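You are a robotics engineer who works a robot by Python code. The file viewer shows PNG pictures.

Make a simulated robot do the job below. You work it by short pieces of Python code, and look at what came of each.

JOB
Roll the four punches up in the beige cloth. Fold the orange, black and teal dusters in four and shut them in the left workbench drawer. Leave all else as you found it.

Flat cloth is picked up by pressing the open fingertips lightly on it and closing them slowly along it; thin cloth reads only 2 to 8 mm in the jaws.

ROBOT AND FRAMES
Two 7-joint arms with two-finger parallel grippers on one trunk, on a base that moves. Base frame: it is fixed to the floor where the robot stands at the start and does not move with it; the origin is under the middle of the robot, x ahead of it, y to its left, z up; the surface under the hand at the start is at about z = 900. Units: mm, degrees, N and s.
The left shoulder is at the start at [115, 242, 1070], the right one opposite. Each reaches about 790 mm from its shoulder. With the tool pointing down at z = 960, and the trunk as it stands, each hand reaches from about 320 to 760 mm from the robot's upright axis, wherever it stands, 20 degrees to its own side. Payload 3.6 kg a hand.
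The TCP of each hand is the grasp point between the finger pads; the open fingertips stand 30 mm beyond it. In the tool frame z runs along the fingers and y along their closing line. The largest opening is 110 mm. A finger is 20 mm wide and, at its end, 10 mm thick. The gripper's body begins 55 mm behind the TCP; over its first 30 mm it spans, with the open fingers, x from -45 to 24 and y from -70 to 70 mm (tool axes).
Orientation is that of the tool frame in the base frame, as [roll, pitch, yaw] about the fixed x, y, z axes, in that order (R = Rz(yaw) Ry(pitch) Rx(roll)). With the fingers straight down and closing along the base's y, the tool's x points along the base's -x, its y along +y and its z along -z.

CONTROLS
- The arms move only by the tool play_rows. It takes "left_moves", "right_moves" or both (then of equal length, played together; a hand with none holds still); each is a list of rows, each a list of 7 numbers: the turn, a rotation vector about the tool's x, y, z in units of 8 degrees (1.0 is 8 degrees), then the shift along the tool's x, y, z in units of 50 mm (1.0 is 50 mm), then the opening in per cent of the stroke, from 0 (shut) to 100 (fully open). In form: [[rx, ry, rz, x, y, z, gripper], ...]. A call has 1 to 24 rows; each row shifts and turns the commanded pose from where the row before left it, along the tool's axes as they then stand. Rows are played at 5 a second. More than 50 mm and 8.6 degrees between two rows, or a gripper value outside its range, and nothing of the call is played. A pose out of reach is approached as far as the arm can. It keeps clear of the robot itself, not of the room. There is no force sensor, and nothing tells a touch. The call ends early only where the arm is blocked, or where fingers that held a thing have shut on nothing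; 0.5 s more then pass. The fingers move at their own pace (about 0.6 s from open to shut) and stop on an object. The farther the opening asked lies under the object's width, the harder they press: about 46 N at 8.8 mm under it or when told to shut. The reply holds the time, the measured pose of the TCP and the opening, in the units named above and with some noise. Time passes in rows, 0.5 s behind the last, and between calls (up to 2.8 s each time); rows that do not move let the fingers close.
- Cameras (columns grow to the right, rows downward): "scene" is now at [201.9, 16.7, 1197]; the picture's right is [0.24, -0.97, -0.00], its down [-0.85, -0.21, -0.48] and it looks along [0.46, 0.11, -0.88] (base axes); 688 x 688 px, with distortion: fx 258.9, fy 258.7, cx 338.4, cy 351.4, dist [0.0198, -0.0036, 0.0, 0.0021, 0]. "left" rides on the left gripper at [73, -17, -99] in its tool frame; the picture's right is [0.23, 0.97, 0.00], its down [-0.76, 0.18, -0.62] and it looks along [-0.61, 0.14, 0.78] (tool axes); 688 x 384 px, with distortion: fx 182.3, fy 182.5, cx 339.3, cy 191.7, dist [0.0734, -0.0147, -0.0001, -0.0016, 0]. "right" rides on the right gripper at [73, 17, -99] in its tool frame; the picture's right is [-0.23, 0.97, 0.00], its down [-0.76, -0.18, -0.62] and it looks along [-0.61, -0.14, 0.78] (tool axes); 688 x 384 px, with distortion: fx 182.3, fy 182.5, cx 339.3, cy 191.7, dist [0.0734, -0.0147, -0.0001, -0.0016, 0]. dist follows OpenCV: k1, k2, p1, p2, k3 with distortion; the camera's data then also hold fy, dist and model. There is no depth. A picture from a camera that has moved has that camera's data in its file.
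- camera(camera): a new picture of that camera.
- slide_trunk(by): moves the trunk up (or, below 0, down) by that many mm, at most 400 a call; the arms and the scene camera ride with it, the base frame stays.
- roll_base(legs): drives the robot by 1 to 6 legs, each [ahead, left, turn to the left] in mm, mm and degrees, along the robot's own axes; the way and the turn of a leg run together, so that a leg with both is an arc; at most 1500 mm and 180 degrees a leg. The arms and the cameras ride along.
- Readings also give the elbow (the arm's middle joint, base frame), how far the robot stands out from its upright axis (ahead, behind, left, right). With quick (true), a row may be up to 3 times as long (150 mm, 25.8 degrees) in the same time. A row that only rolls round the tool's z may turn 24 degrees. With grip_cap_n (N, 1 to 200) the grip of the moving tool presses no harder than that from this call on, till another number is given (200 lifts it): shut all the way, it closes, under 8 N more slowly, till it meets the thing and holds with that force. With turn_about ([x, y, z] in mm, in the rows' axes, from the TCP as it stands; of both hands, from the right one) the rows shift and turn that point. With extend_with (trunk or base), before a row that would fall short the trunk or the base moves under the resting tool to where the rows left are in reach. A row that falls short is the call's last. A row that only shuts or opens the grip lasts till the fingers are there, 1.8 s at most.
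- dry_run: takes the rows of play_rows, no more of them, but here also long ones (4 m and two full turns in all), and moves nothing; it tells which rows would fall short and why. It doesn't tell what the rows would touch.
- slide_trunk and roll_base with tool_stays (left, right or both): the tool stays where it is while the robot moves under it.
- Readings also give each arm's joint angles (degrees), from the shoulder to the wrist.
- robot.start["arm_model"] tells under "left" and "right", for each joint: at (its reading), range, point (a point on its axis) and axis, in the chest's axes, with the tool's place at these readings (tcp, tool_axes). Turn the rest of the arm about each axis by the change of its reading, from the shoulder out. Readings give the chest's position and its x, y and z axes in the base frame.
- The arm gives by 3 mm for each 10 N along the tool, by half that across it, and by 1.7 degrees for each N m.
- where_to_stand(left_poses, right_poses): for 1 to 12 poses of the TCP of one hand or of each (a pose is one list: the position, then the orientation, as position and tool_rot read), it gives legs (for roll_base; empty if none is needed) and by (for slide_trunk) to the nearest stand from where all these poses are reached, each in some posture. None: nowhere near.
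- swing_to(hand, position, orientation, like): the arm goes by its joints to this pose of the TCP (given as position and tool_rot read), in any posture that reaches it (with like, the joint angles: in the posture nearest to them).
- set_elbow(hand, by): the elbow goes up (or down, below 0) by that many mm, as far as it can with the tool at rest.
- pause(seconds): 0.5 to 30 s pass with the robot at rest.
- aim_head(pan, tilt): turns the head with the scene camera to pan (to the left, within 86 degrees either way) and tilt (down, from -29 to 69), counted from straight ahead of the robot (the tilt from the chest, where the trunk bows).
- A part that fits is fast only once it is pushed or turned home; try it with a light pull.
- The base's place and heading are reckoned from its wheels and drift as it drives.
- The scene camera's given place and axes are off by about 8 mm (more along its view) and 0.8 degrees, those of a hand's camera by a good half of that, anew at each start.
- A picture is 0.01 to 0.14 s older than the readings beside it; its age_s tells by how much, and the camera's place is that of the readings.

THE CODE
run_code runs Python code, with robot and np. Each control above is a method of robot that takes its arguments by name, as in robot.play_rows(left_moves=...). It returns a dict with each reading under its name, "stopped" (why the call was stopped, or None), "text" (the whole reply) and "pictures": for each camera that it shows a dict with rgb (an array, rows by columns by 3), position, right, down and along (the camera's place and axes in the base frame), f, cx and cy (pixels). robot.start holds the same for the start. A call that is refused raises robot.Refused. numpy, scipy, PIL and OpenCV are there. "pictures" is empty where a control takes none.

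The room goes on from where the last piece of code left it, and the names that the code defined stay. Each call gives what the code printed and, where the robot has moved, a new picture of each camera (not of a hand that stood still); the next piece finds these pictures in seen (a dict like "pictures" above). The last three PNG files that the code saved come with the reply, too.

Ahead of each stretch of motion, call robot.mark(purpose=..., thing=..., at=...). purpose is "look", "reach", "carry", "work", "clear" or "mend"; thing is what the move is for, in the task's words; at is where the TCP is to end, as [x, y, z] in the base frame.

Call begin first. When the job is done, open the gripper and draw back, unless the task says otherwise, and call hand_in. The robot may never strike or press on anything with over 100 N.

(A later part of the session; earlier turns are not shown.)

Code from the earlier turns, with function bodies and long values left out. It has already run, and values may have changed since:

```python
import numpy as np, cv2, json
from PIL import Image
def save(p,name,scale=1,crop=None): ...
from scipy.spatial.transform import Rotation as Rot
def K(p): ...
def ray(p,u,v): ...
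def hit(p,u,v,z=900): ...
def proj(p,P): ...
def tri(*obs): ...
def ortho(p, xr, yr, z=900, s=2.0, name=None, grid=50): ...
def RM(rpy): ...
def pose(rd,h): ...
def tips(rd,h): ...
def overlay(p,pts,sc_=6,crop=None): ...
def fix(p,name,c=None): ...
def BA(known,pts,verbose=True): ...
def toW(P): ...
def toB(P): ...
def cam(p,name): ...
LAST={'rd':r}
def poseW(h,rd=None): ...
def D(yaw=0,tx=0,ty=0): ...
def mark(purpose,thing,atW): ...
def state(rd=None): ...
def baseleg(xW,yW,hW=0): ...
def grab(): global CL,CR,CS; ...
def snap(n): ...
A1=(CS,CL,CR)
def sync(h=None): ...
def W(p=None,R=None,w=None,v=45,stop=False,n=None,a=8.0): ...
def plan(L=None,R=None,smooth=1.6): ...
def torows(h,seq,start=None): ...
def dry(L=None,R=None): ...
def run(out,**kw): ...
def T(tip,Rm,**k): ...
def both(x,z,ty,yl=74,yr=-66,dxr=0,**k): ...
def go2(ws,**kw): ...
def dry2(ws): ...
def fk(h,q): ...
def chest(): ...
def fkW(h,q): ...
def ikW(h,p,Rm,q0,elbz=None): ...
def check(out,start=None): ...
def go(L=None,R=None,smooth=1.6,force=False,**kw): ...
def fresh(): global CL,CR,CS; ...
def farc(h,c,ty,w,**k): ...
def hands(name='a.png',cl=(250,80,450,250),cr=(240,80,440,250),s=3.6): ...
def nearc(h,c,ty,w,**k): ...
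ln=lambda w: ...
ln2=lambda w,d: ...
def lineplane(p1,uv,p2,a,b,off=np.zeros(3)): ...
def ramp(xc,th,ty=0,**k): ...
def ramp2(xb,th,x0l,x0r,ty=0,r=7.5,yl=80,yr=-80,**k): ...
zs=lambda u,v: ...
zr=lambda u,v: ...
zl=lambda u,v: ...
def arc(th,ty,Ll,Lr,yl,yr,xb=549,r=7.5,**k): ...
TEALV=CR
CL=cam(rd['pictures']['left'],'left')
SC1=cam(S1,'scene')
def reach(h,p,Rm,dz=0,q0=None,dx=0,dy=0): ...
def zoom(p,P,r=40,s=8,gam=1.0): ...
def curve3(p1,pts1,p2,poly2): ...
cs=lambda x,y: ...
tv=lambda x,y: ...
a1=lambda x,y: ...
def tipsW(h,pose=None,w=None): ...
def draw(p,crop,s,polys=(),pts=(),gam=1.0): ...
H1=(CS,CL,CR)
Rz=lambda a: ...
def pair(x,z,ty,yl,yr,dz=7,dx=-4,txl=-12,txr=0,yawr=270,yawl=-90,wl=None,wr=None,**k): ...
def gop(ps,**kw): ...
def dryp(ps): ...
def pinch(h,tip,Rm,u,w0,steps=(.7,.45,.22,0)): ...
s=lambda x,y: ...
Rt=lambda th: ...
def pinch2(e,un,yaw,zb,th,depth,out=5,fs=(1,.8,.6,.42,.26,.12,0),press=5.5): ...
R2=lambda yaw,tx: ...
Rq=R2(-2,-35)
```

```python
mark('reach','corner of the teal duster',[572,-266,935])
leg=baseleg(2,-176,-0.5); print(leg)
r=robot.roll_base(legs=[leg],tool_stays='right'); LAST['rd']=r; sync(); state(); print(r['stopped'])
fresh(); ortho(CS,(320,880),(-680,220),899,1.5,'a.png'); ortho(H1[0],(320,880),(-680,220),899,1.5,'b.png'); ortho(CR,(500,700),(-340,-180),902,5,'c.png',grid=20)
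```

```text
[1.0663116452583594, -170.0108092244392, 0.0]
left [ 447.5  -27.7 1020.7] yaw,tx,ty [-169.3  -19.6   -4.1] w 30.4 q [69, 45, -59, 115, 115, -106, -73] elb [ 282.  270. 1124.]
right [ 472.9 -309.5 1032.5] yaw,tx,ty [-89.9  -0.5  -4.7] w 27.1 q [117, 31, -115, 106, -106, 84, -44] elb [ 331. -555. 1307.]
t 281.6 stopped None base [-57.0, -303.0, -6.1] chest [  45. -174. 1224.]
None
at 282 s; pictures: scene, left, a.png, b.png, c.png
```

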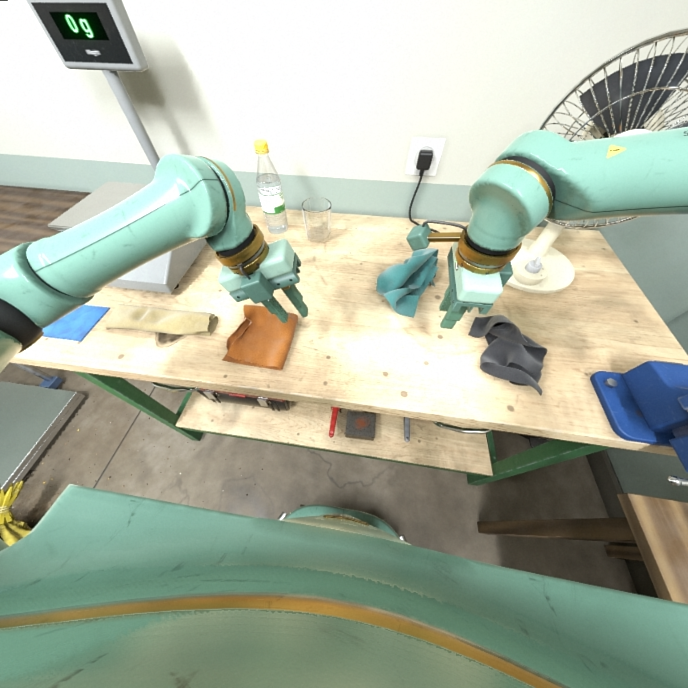

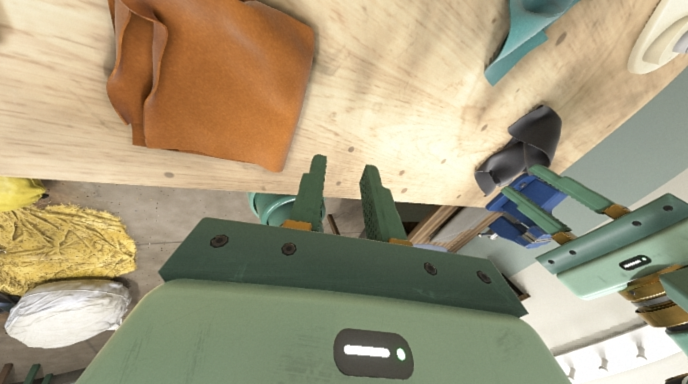

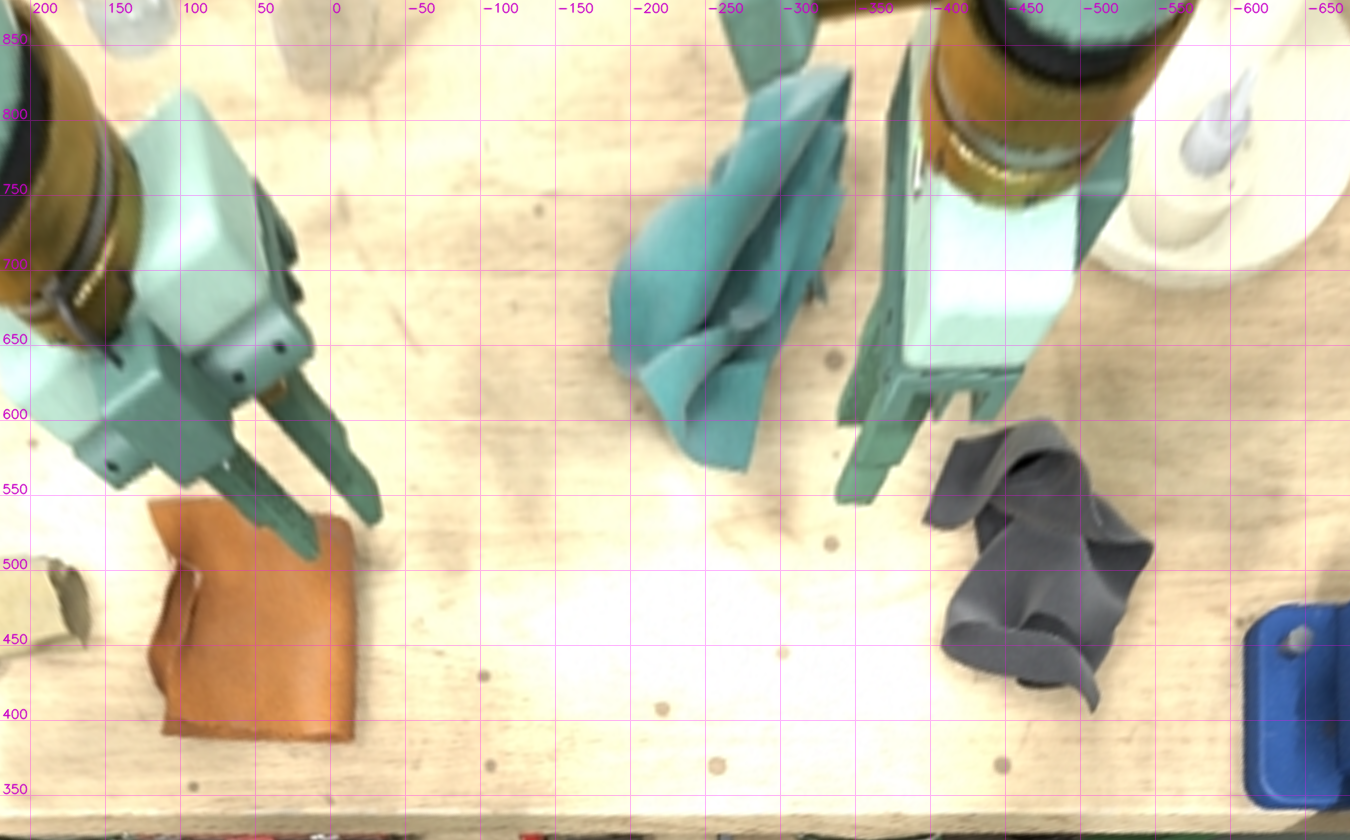

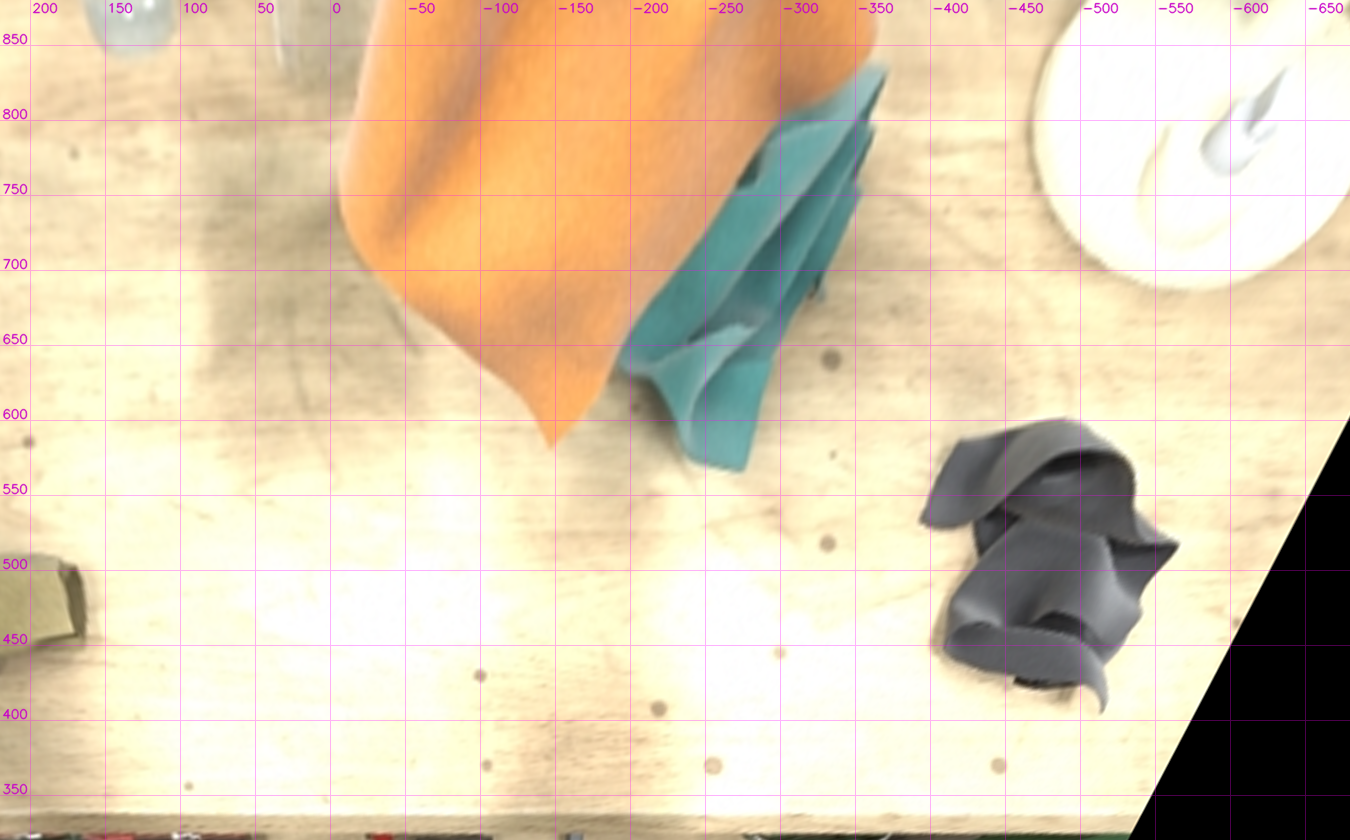

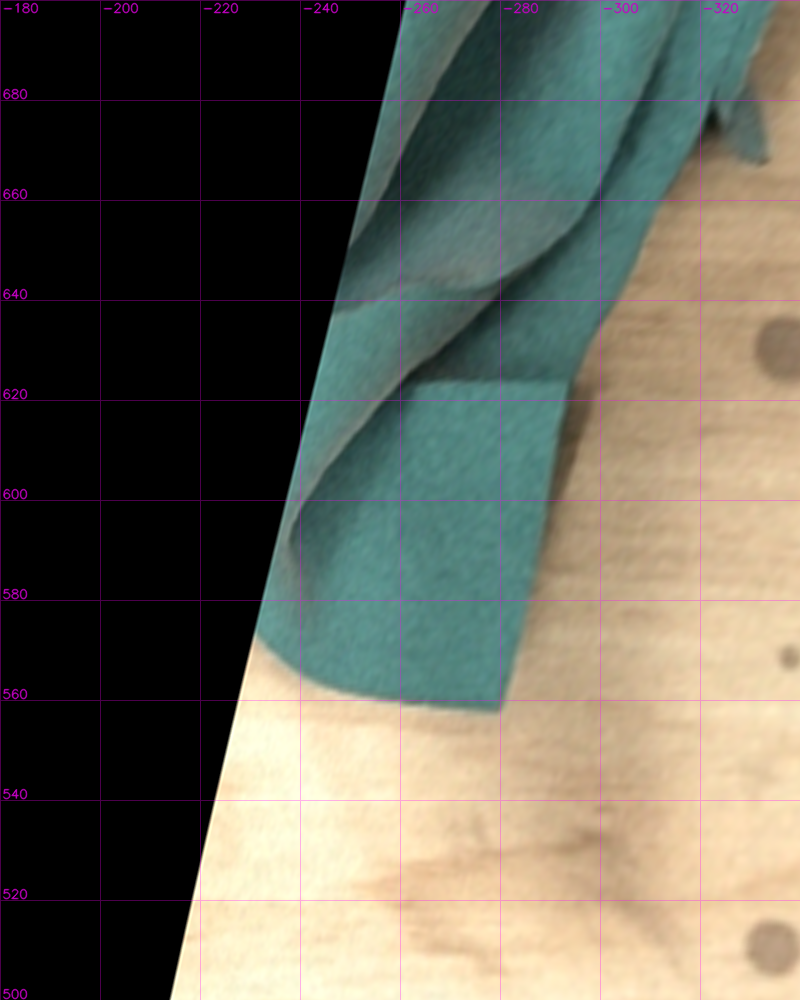

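```python
P=[590,-270,905]
Image.fromarray(np.hstack([zoom(CS,P,35,11,.8),zoom(CL,P,35,11,.8)])).save('a.png')
Image.fromarray(np.hstack([zoom(CR,P,55,7,.7),zoom(TEALV,P,55,7,.7)])).save('b.png')
Image.fromarray(np.hstack([zoom(SC1,P,35,11,.8),zoom(A1[0],P,35,11,.8)])).save('c.png')
```

```text
crop origin 375 272 scale 11
crop origin 484 30 scale 11
crop origin 387 -3 scale 7
crop origin 227 4 scale 7
crop origin 354 226 scale 11
crop origin 506 248 scale 11
at 282 s; pictures: a.png, b.png, c.png
```

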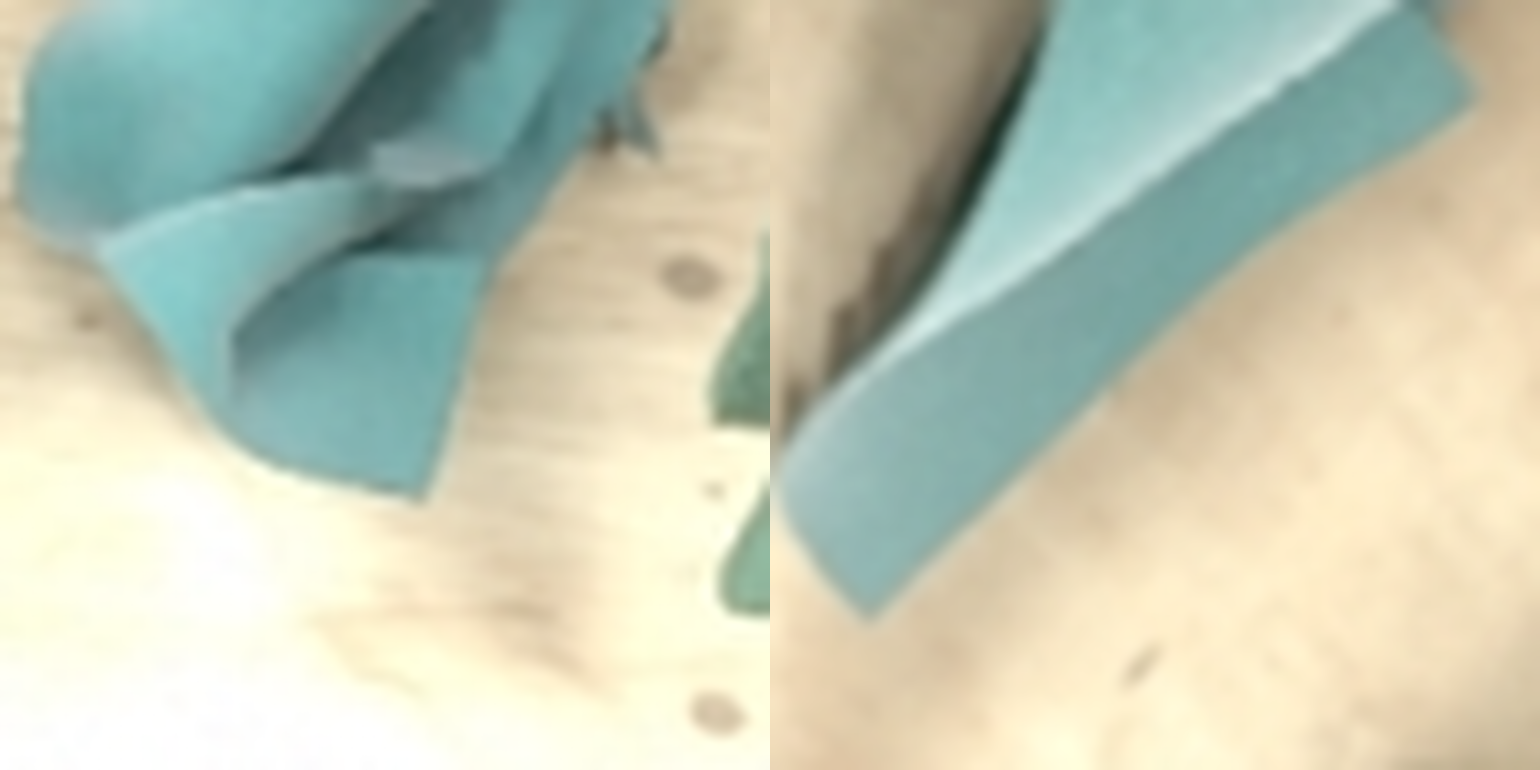

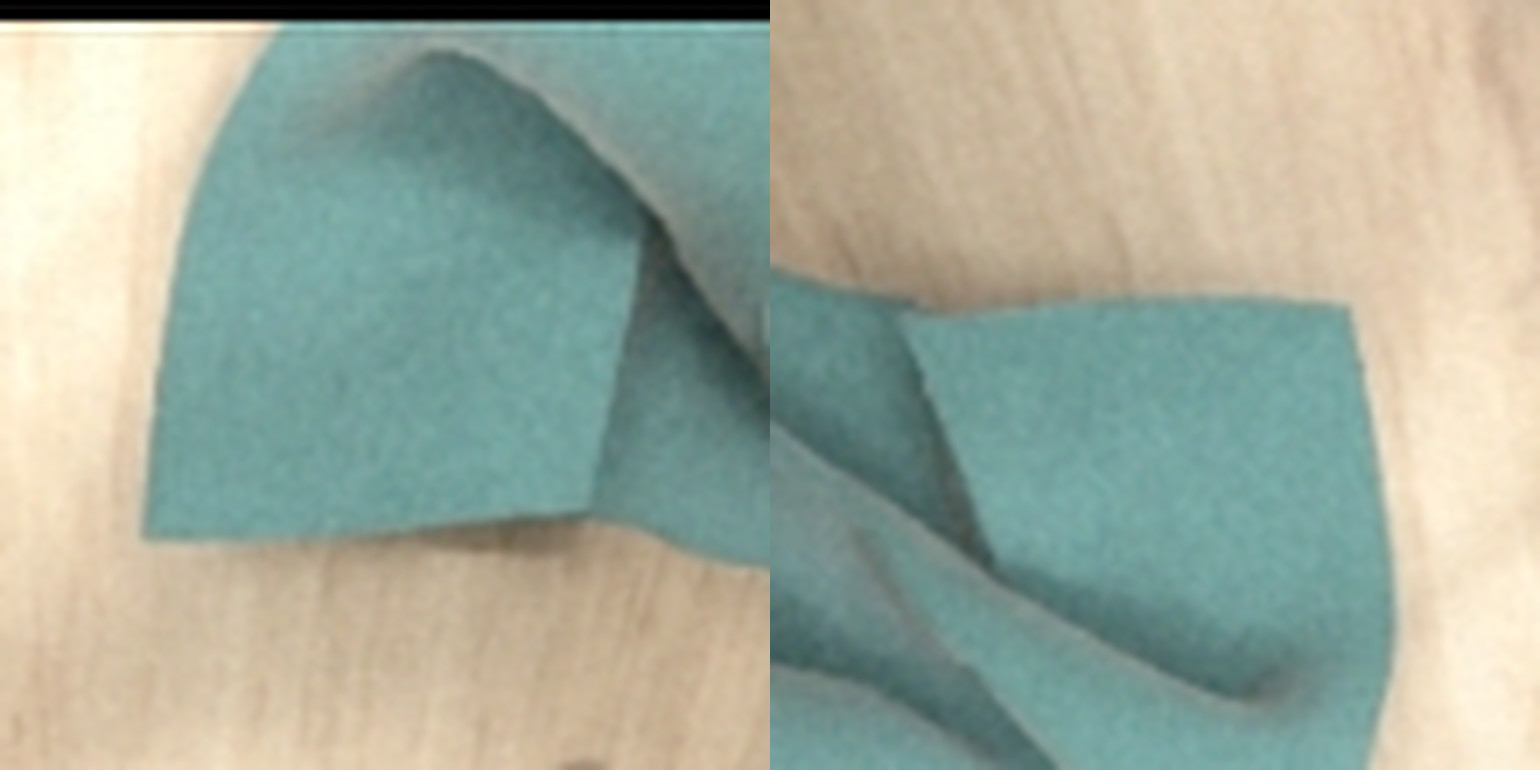

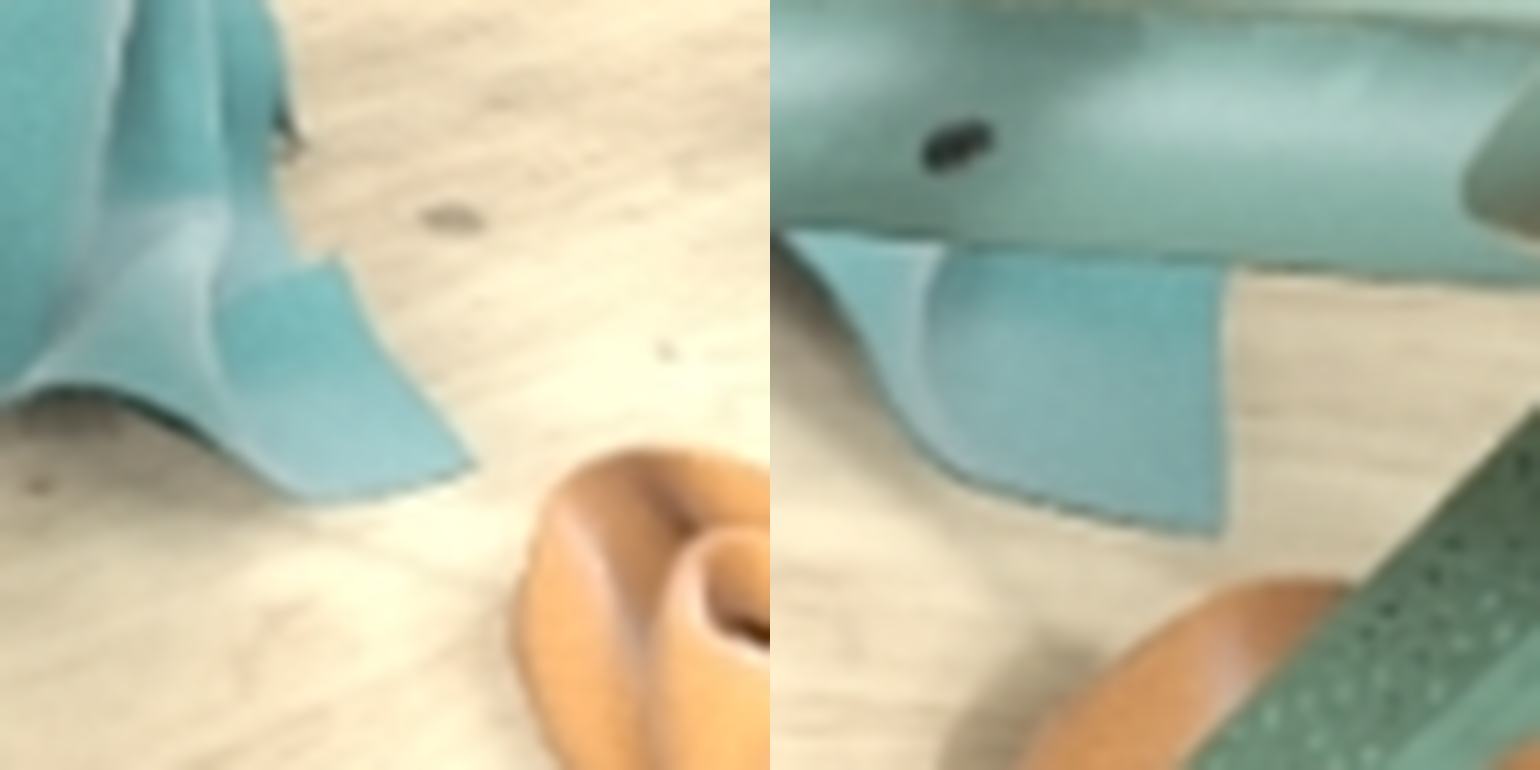

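```python
un=Rz(-12)@np.array([0,1.,0]); e=np.array([567.8,-282,0])
ws=pinch2(e,un,168,902.2,1.1,20,out=4,fs=(1,.72,.46,.22,0),press=3)
p0=ws[0]['p']; R0_=ws[0]['R']
mark('reach','corner of the teal duster',p0)
go(R=[T([535,-285,975],D(205),w=24,a=18),W(p0+[0,0,26],R0_,w=24,a=14,v=35)],quick=True)
fresh(); ortho(CR,(500,700),(-340,-180),902,5,'c.png',grid=20)
```

```text
right [ 569.6 -275.9  955.4] err [ 0.3 -0.7 -0.5] rot 0.0 w 24.1 rows 7 q [98, 16, -108, 69, -106, 86, 38]
at 283 s; pictures: scene, right, c.png
```

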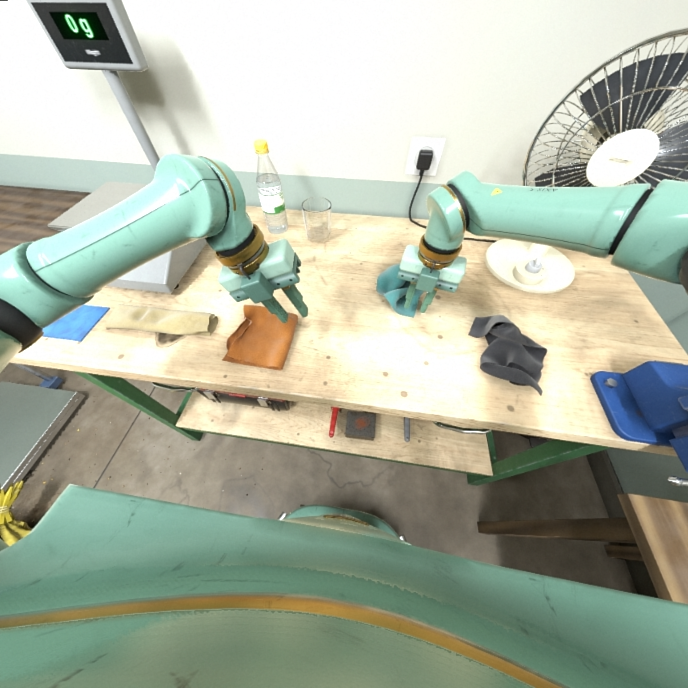

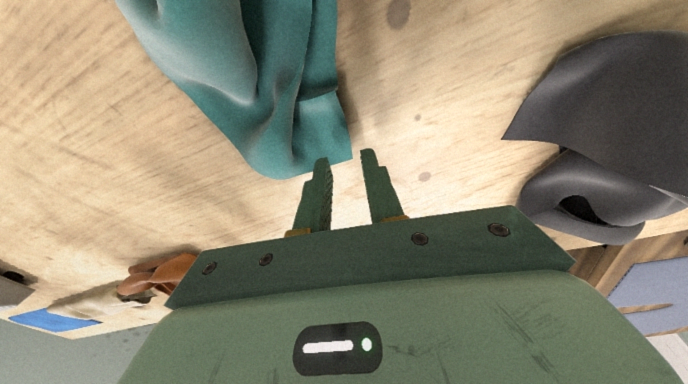

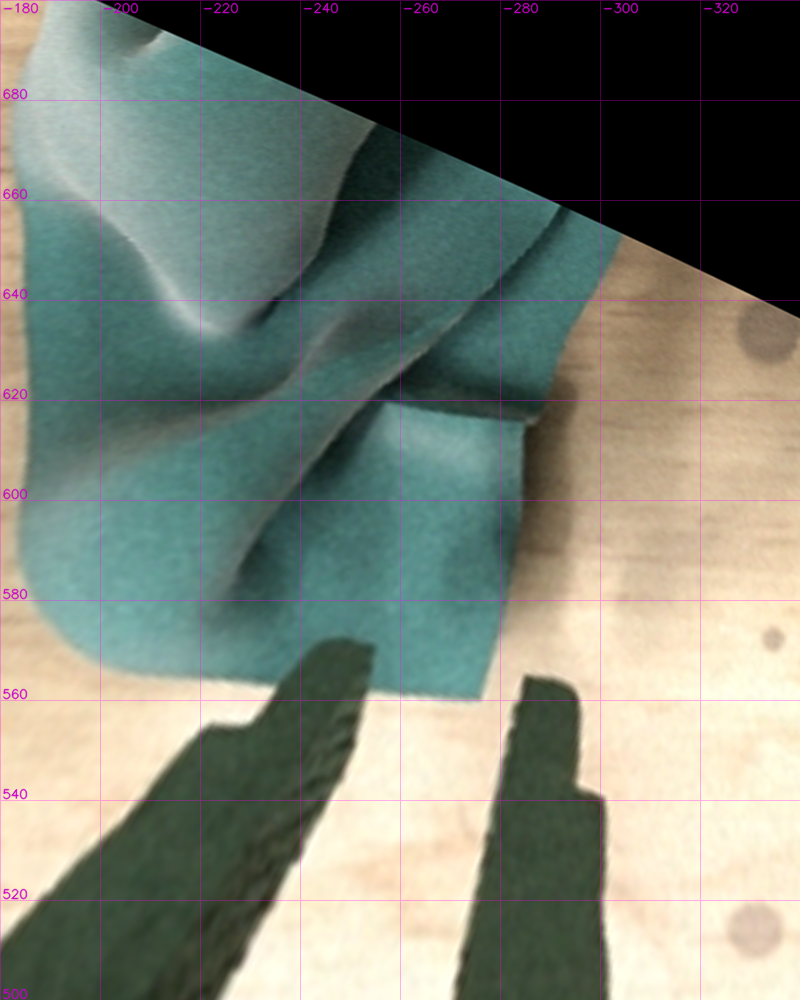

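```python
e=np.array([570.3,-278.1,0])
ws=pinch2(e,un,168,902.2,1.1,20,out=4,fs=(1,.72,.46,.22,0),press=3)
go(R=[dict(ws[0],n=2,stop=True)]+ws[1:],smooth=0)
fresh(); Image.fromarray(np.hstack([draw(CR,(280,90,400,210),6),draw(CS,(350,250,470,370),6)])).save('a.png')
```

```text
right [ 574.1 -262.2  933.5] err [ 0.3 -0.8  3.6] rot 0.2 w 0.0 rows 8 q [94, 16, -106, 66, -106, 81, 38]
at 285 s; pictures: scene, right, a.png
```

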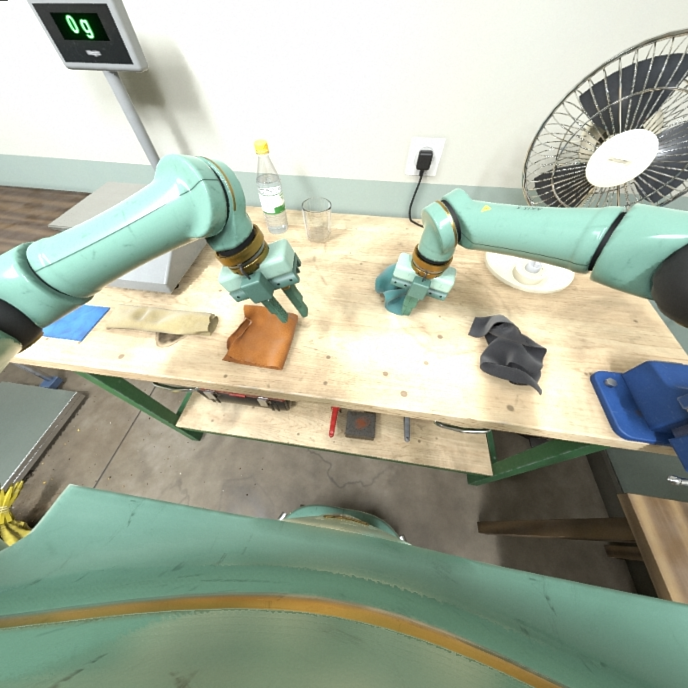

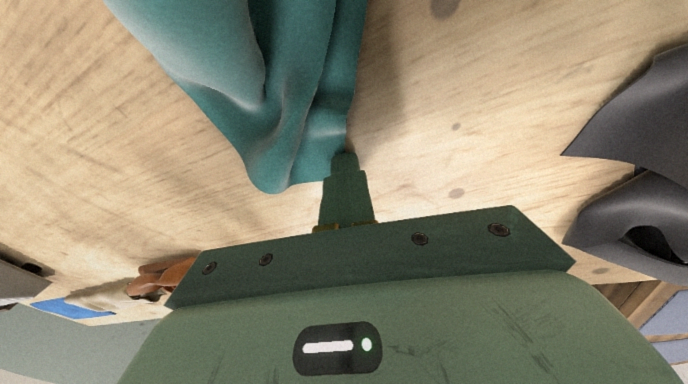

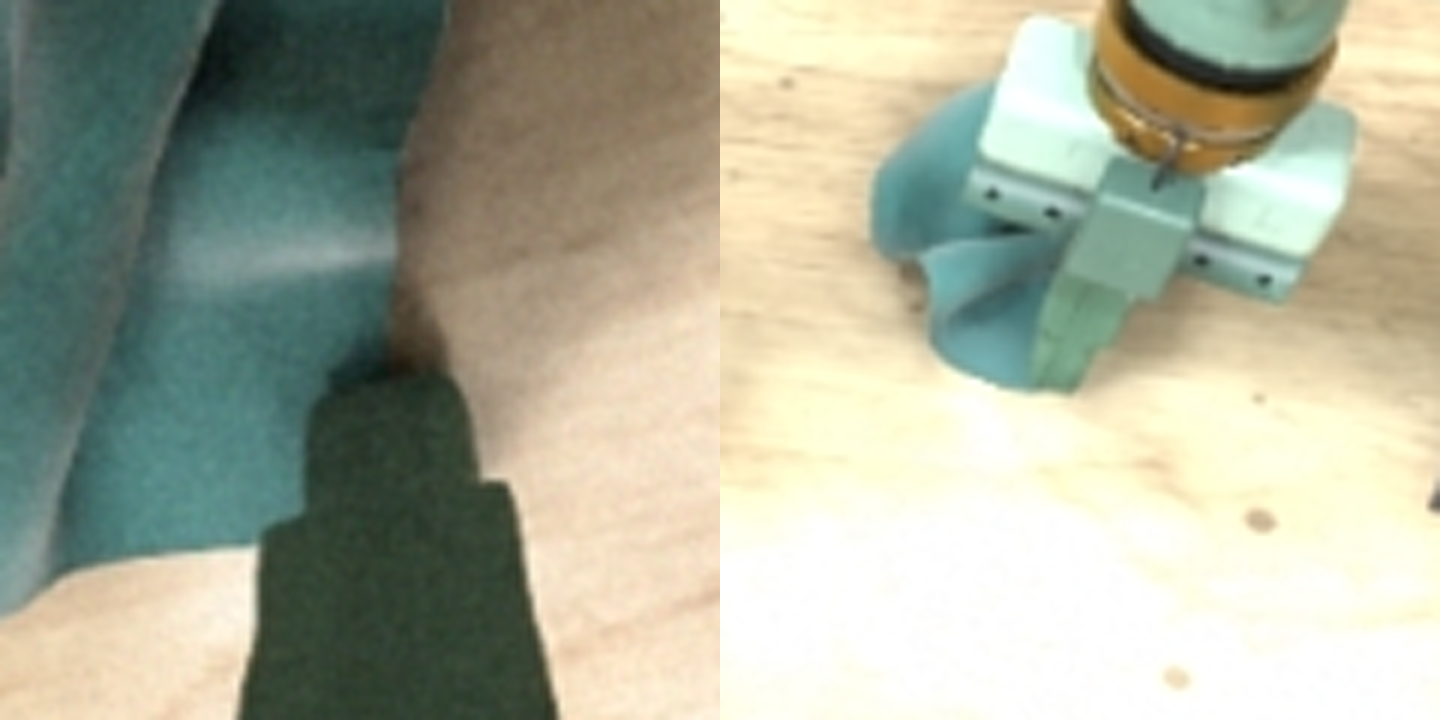

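```python
ax=np.cross(un,[0,0,1.]); Rl=lambda th:Rot.from_rotvec(ax*np.radians(th)).as_matrix()@D(168)
pin=e+un*20   # inner pad now = hem
mark('mend','corner of the teal duster',pin-un*18+[0,0,932])
q=pin-un*28
go(R=[T(pin-un*8+[0,0,901.5],Rl(-4),w=16,n=2,stop=True),T(q-un*12+[0,0,901.5],Rl(-4),w=24,v=20,stop=True),T(q-un*12+[0,0,914],Rl(-2),n=1),T(q+un*8+[0,0,918],Rl(-1),n=1)])
fresh(); ortho(CR,(500,700),(-340,-180),902.5,5,'c.png',grid=20); print(q)
```

```text
right [ 570.  -277.7  947.7] err [-0.4 -0.1 -0.3] rot 0.2 w 24.1 rows 6 q [98, 14, -110, 67, -107, 87, 37]
[ 568.6 -285.9    0. ]
at 287 s; pictures: scene, right, c.png
```

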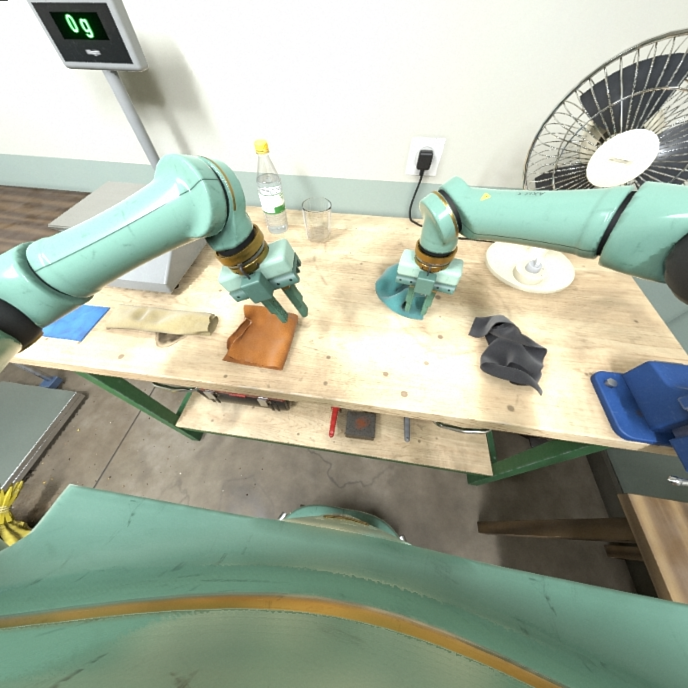

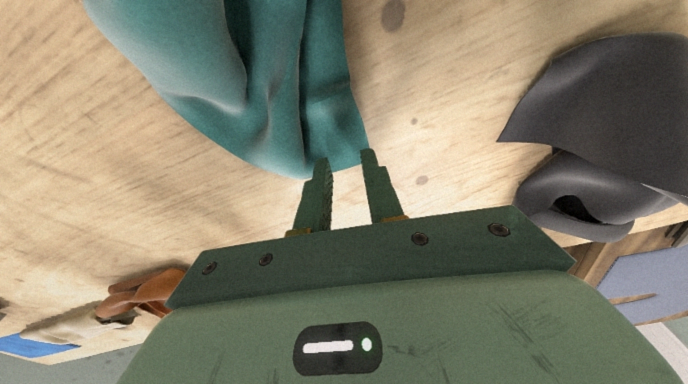

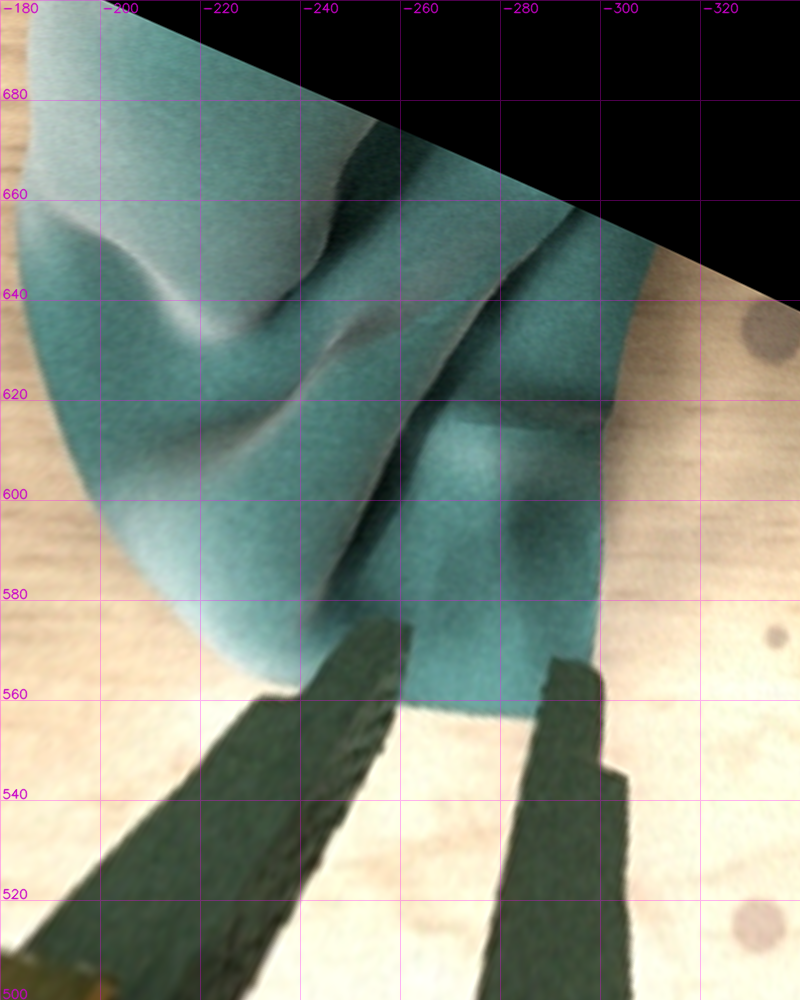

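```python
def pinch1(e,un,yaw,z,depth=20,out=4,lean=-1.2,fs=(1,.72,.46,.22,0)):
    w0=depth+out; ax=np.cross(un,[0,0,1.]); Rm=Rot.from_rotvec(ax*np.radians(lean)).as_matrix()@D(yaw)
    return [T(np.r_[(np.array(e)+un*(depth-w0*f/2))[:2],z],Rm,w=w0*f,n=1) for f in fs]+[W(n=2)]
un=Rz(-6)@np.array([0,1.,0]); e=np.array([567,-298.3,0])
ws=pinch1(e,un,174,900.7)
mark('reach','corner of the teal duster',ws[0]['p'])
go(R=[dict(ws[0],p=ws[0]['p']+[0,0,13],n=1),dict(ws[0],n=1,stop=True)]+ws[1:],smooth=0)
fresh(); Image.fromarray(np.hstack([draw(CR,(280,90,400,210),6,gam=.7),draw(CS,(350,250,470,370),6)])).save('a.png')
```

```text
right [ 569.1 -278.8  933.7] err [-0.1 -1.   3. ] rot 0.2 w 0.0 rows 8 q [97, 14, -110, 66, -107, 86, 32]
at 289 s; pictures: scene, right, a.png
```

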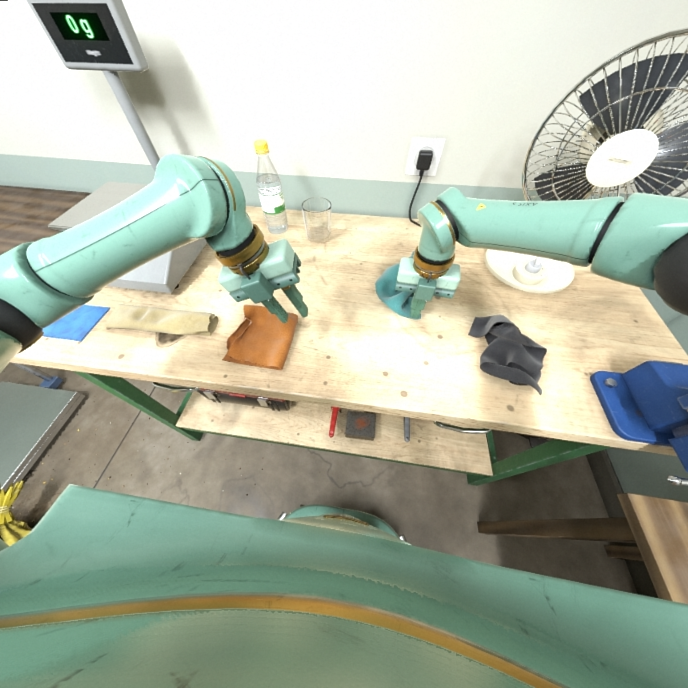

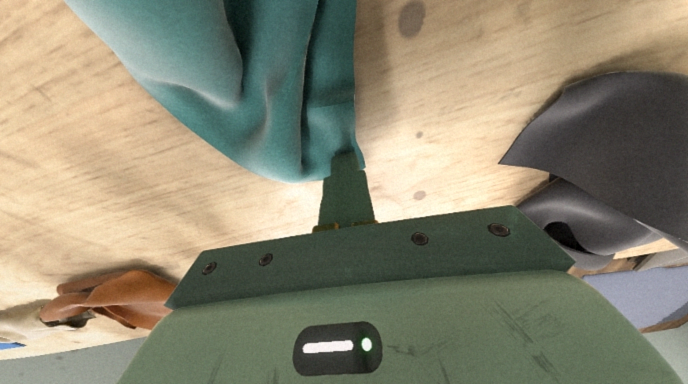

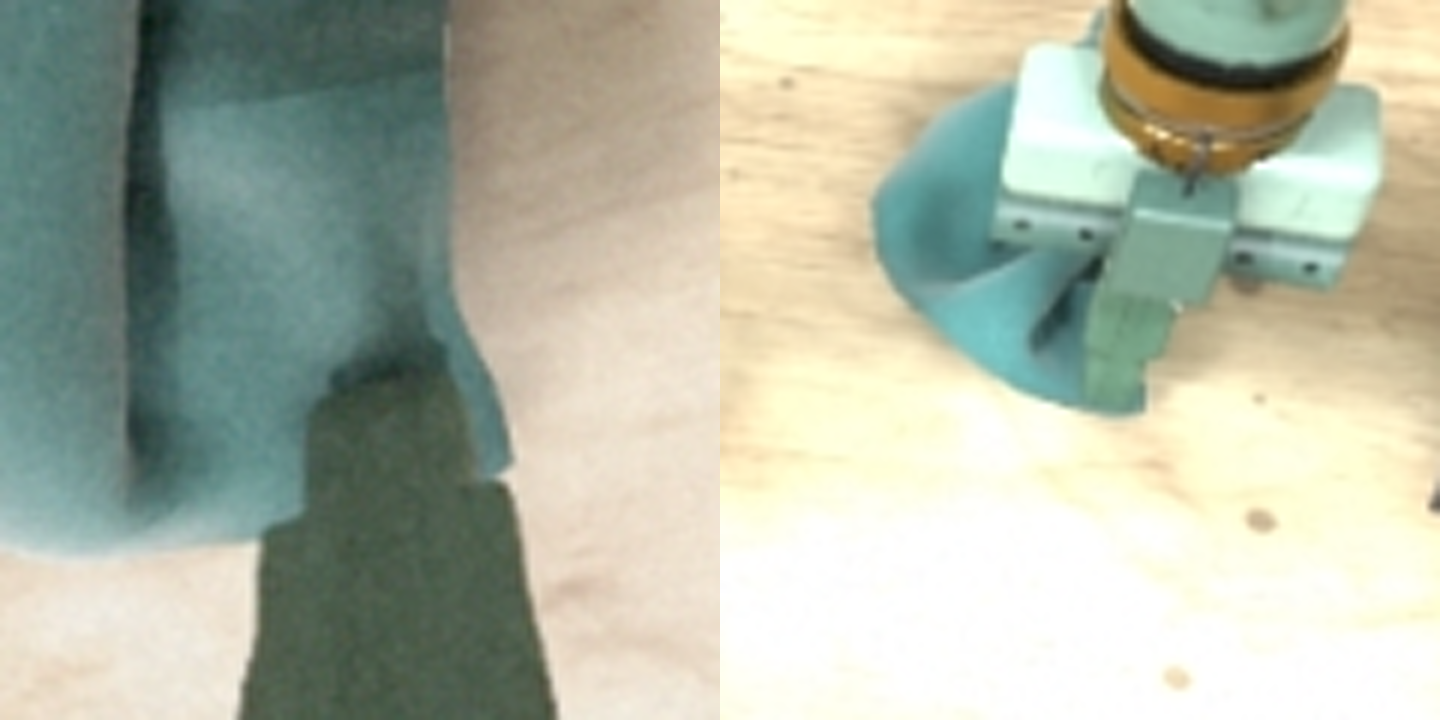

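```python
Rm=D(174); c=np.array([568.5,-273.5,0])
mark('mend','corner of the teal duster',c+[0,0,932])
go(R=[T([569,-278,911],Rm,w=0,n=1),T(c+[0,0,912],Rm,w=27,n=2),T(c+[0,0,900.7],Rm,n=1,stop=True)]+[W(w=w,n=1) for w in(22,17,12,7,0)]+[W(n=2)],smooth=0)
fresh(); Image.fromarray(np.hstack([draw(CR,(280,90,400,210),6,gam=.7),draw(CS,(350,250,470,370),6)])).save('a.png')
```

```text
right [ 568.3 -273.4  933.8] err [-0.2  0.1  3.1] rot 0.2 w 0.0 rows 11 q [96, 14, -110, 67, -107, 85, 32]
at 297 s; pictures: scene, right, a.png
```

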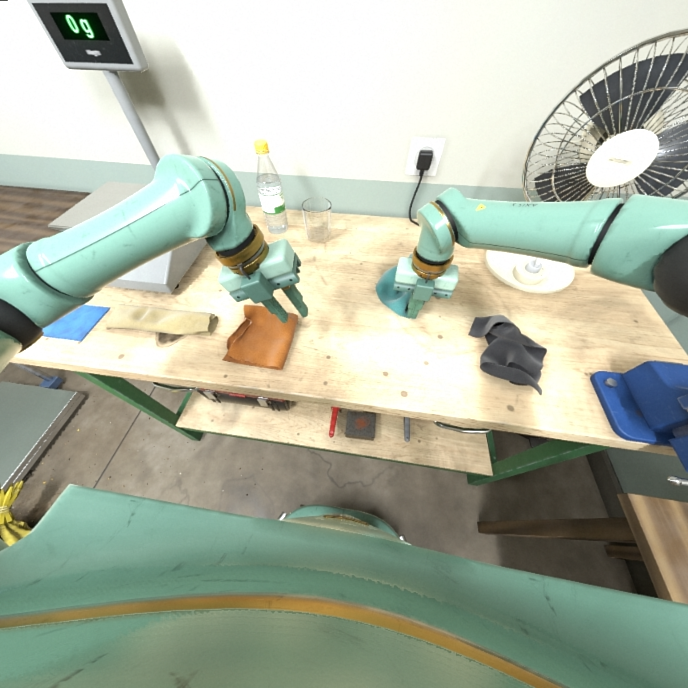

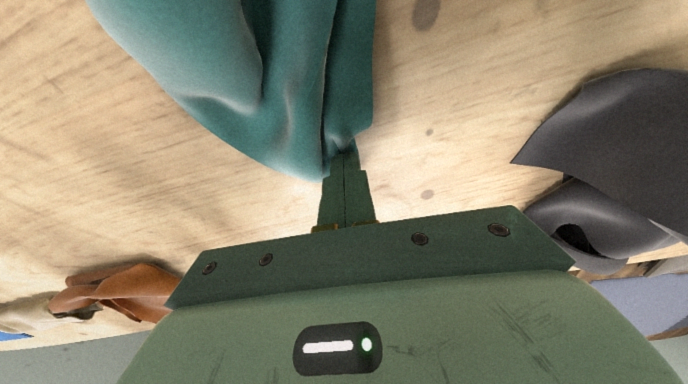

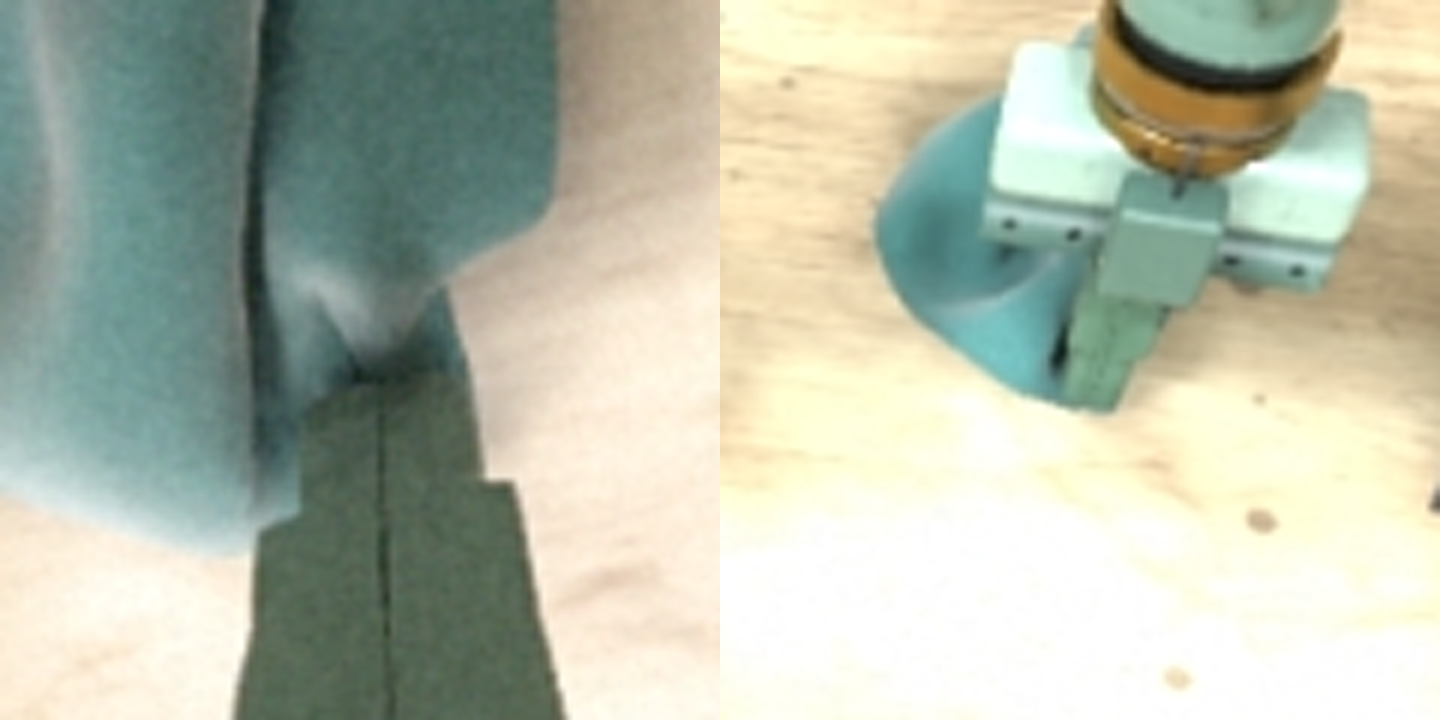

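```python
mark('work','teal duster: hang it from its corner',[475,-262,1360])
go(R=[T([563,-272,935],D(178),v=25)])
fresh(); Image.fromarray(np.hstack([draw(CR,(280,90,400,210),6,gam=.7),draw(CS,(350,250,470,370),6)])).save('a.png')
```

```text
right [ 562.4 -272.7  964.8] err [-0.6 -0.7 -0.2] rot 0.4 w 0.0 rows 2 q [100, 16, -110, 71, -106, 87, 30]
at 298 s; pictures: scene, right, a.png
```

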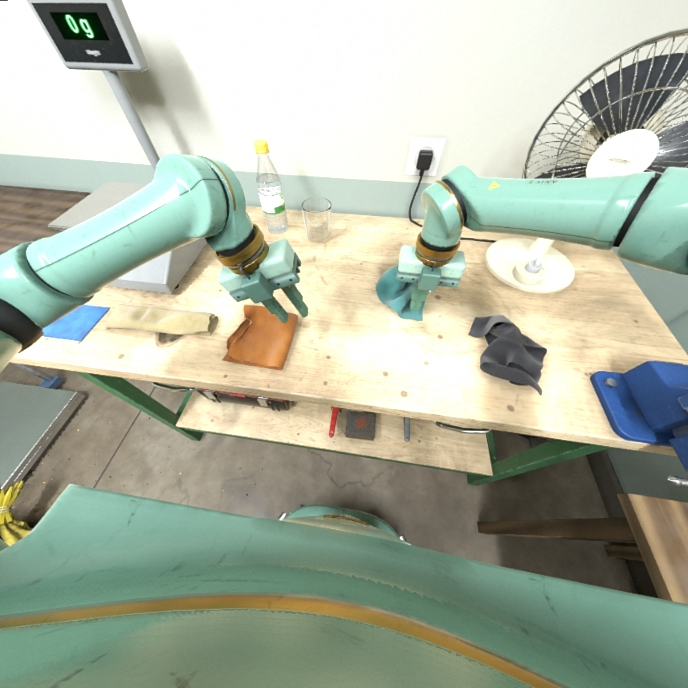

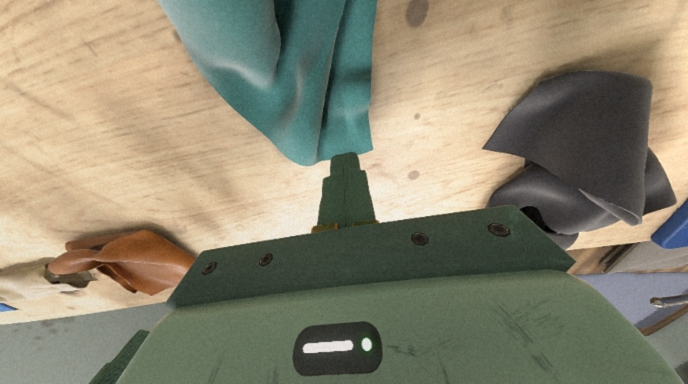

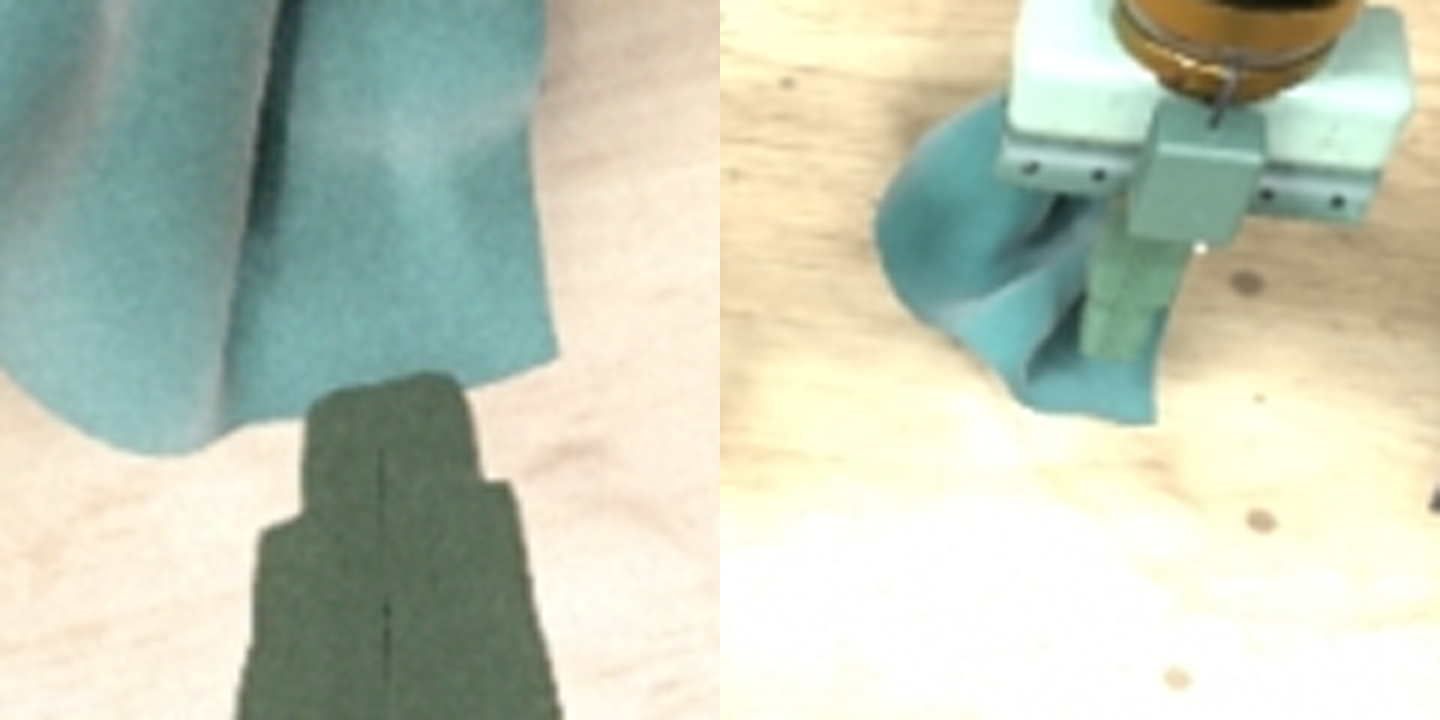

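```python
fresh()
state()
save(CS,'s.png',1.5)
save(CR,'r.png',1.5)
```

```text
left [ 447.4  -28.1 1021. ] yaw,tx,ty [-169.3  -19.6   -4.1] w 30.4 q [69, 45, -59, 115, 115, -106, -73] elb [ 282.  270. 1124.]
right [ 562.4 -272.7  964.8] yaw,tx,ty [177.7   0.1  -0.3] w 0.0 q [100, 16, -110, 71, -106, 87, 30] elb [ 370. -477. 1231.]
t 297.6 stopped None base [-57.1, -303.0, -6.1] chest [  45. -175. 1224.]
at 298 s; pictures: s.png, r.png
```

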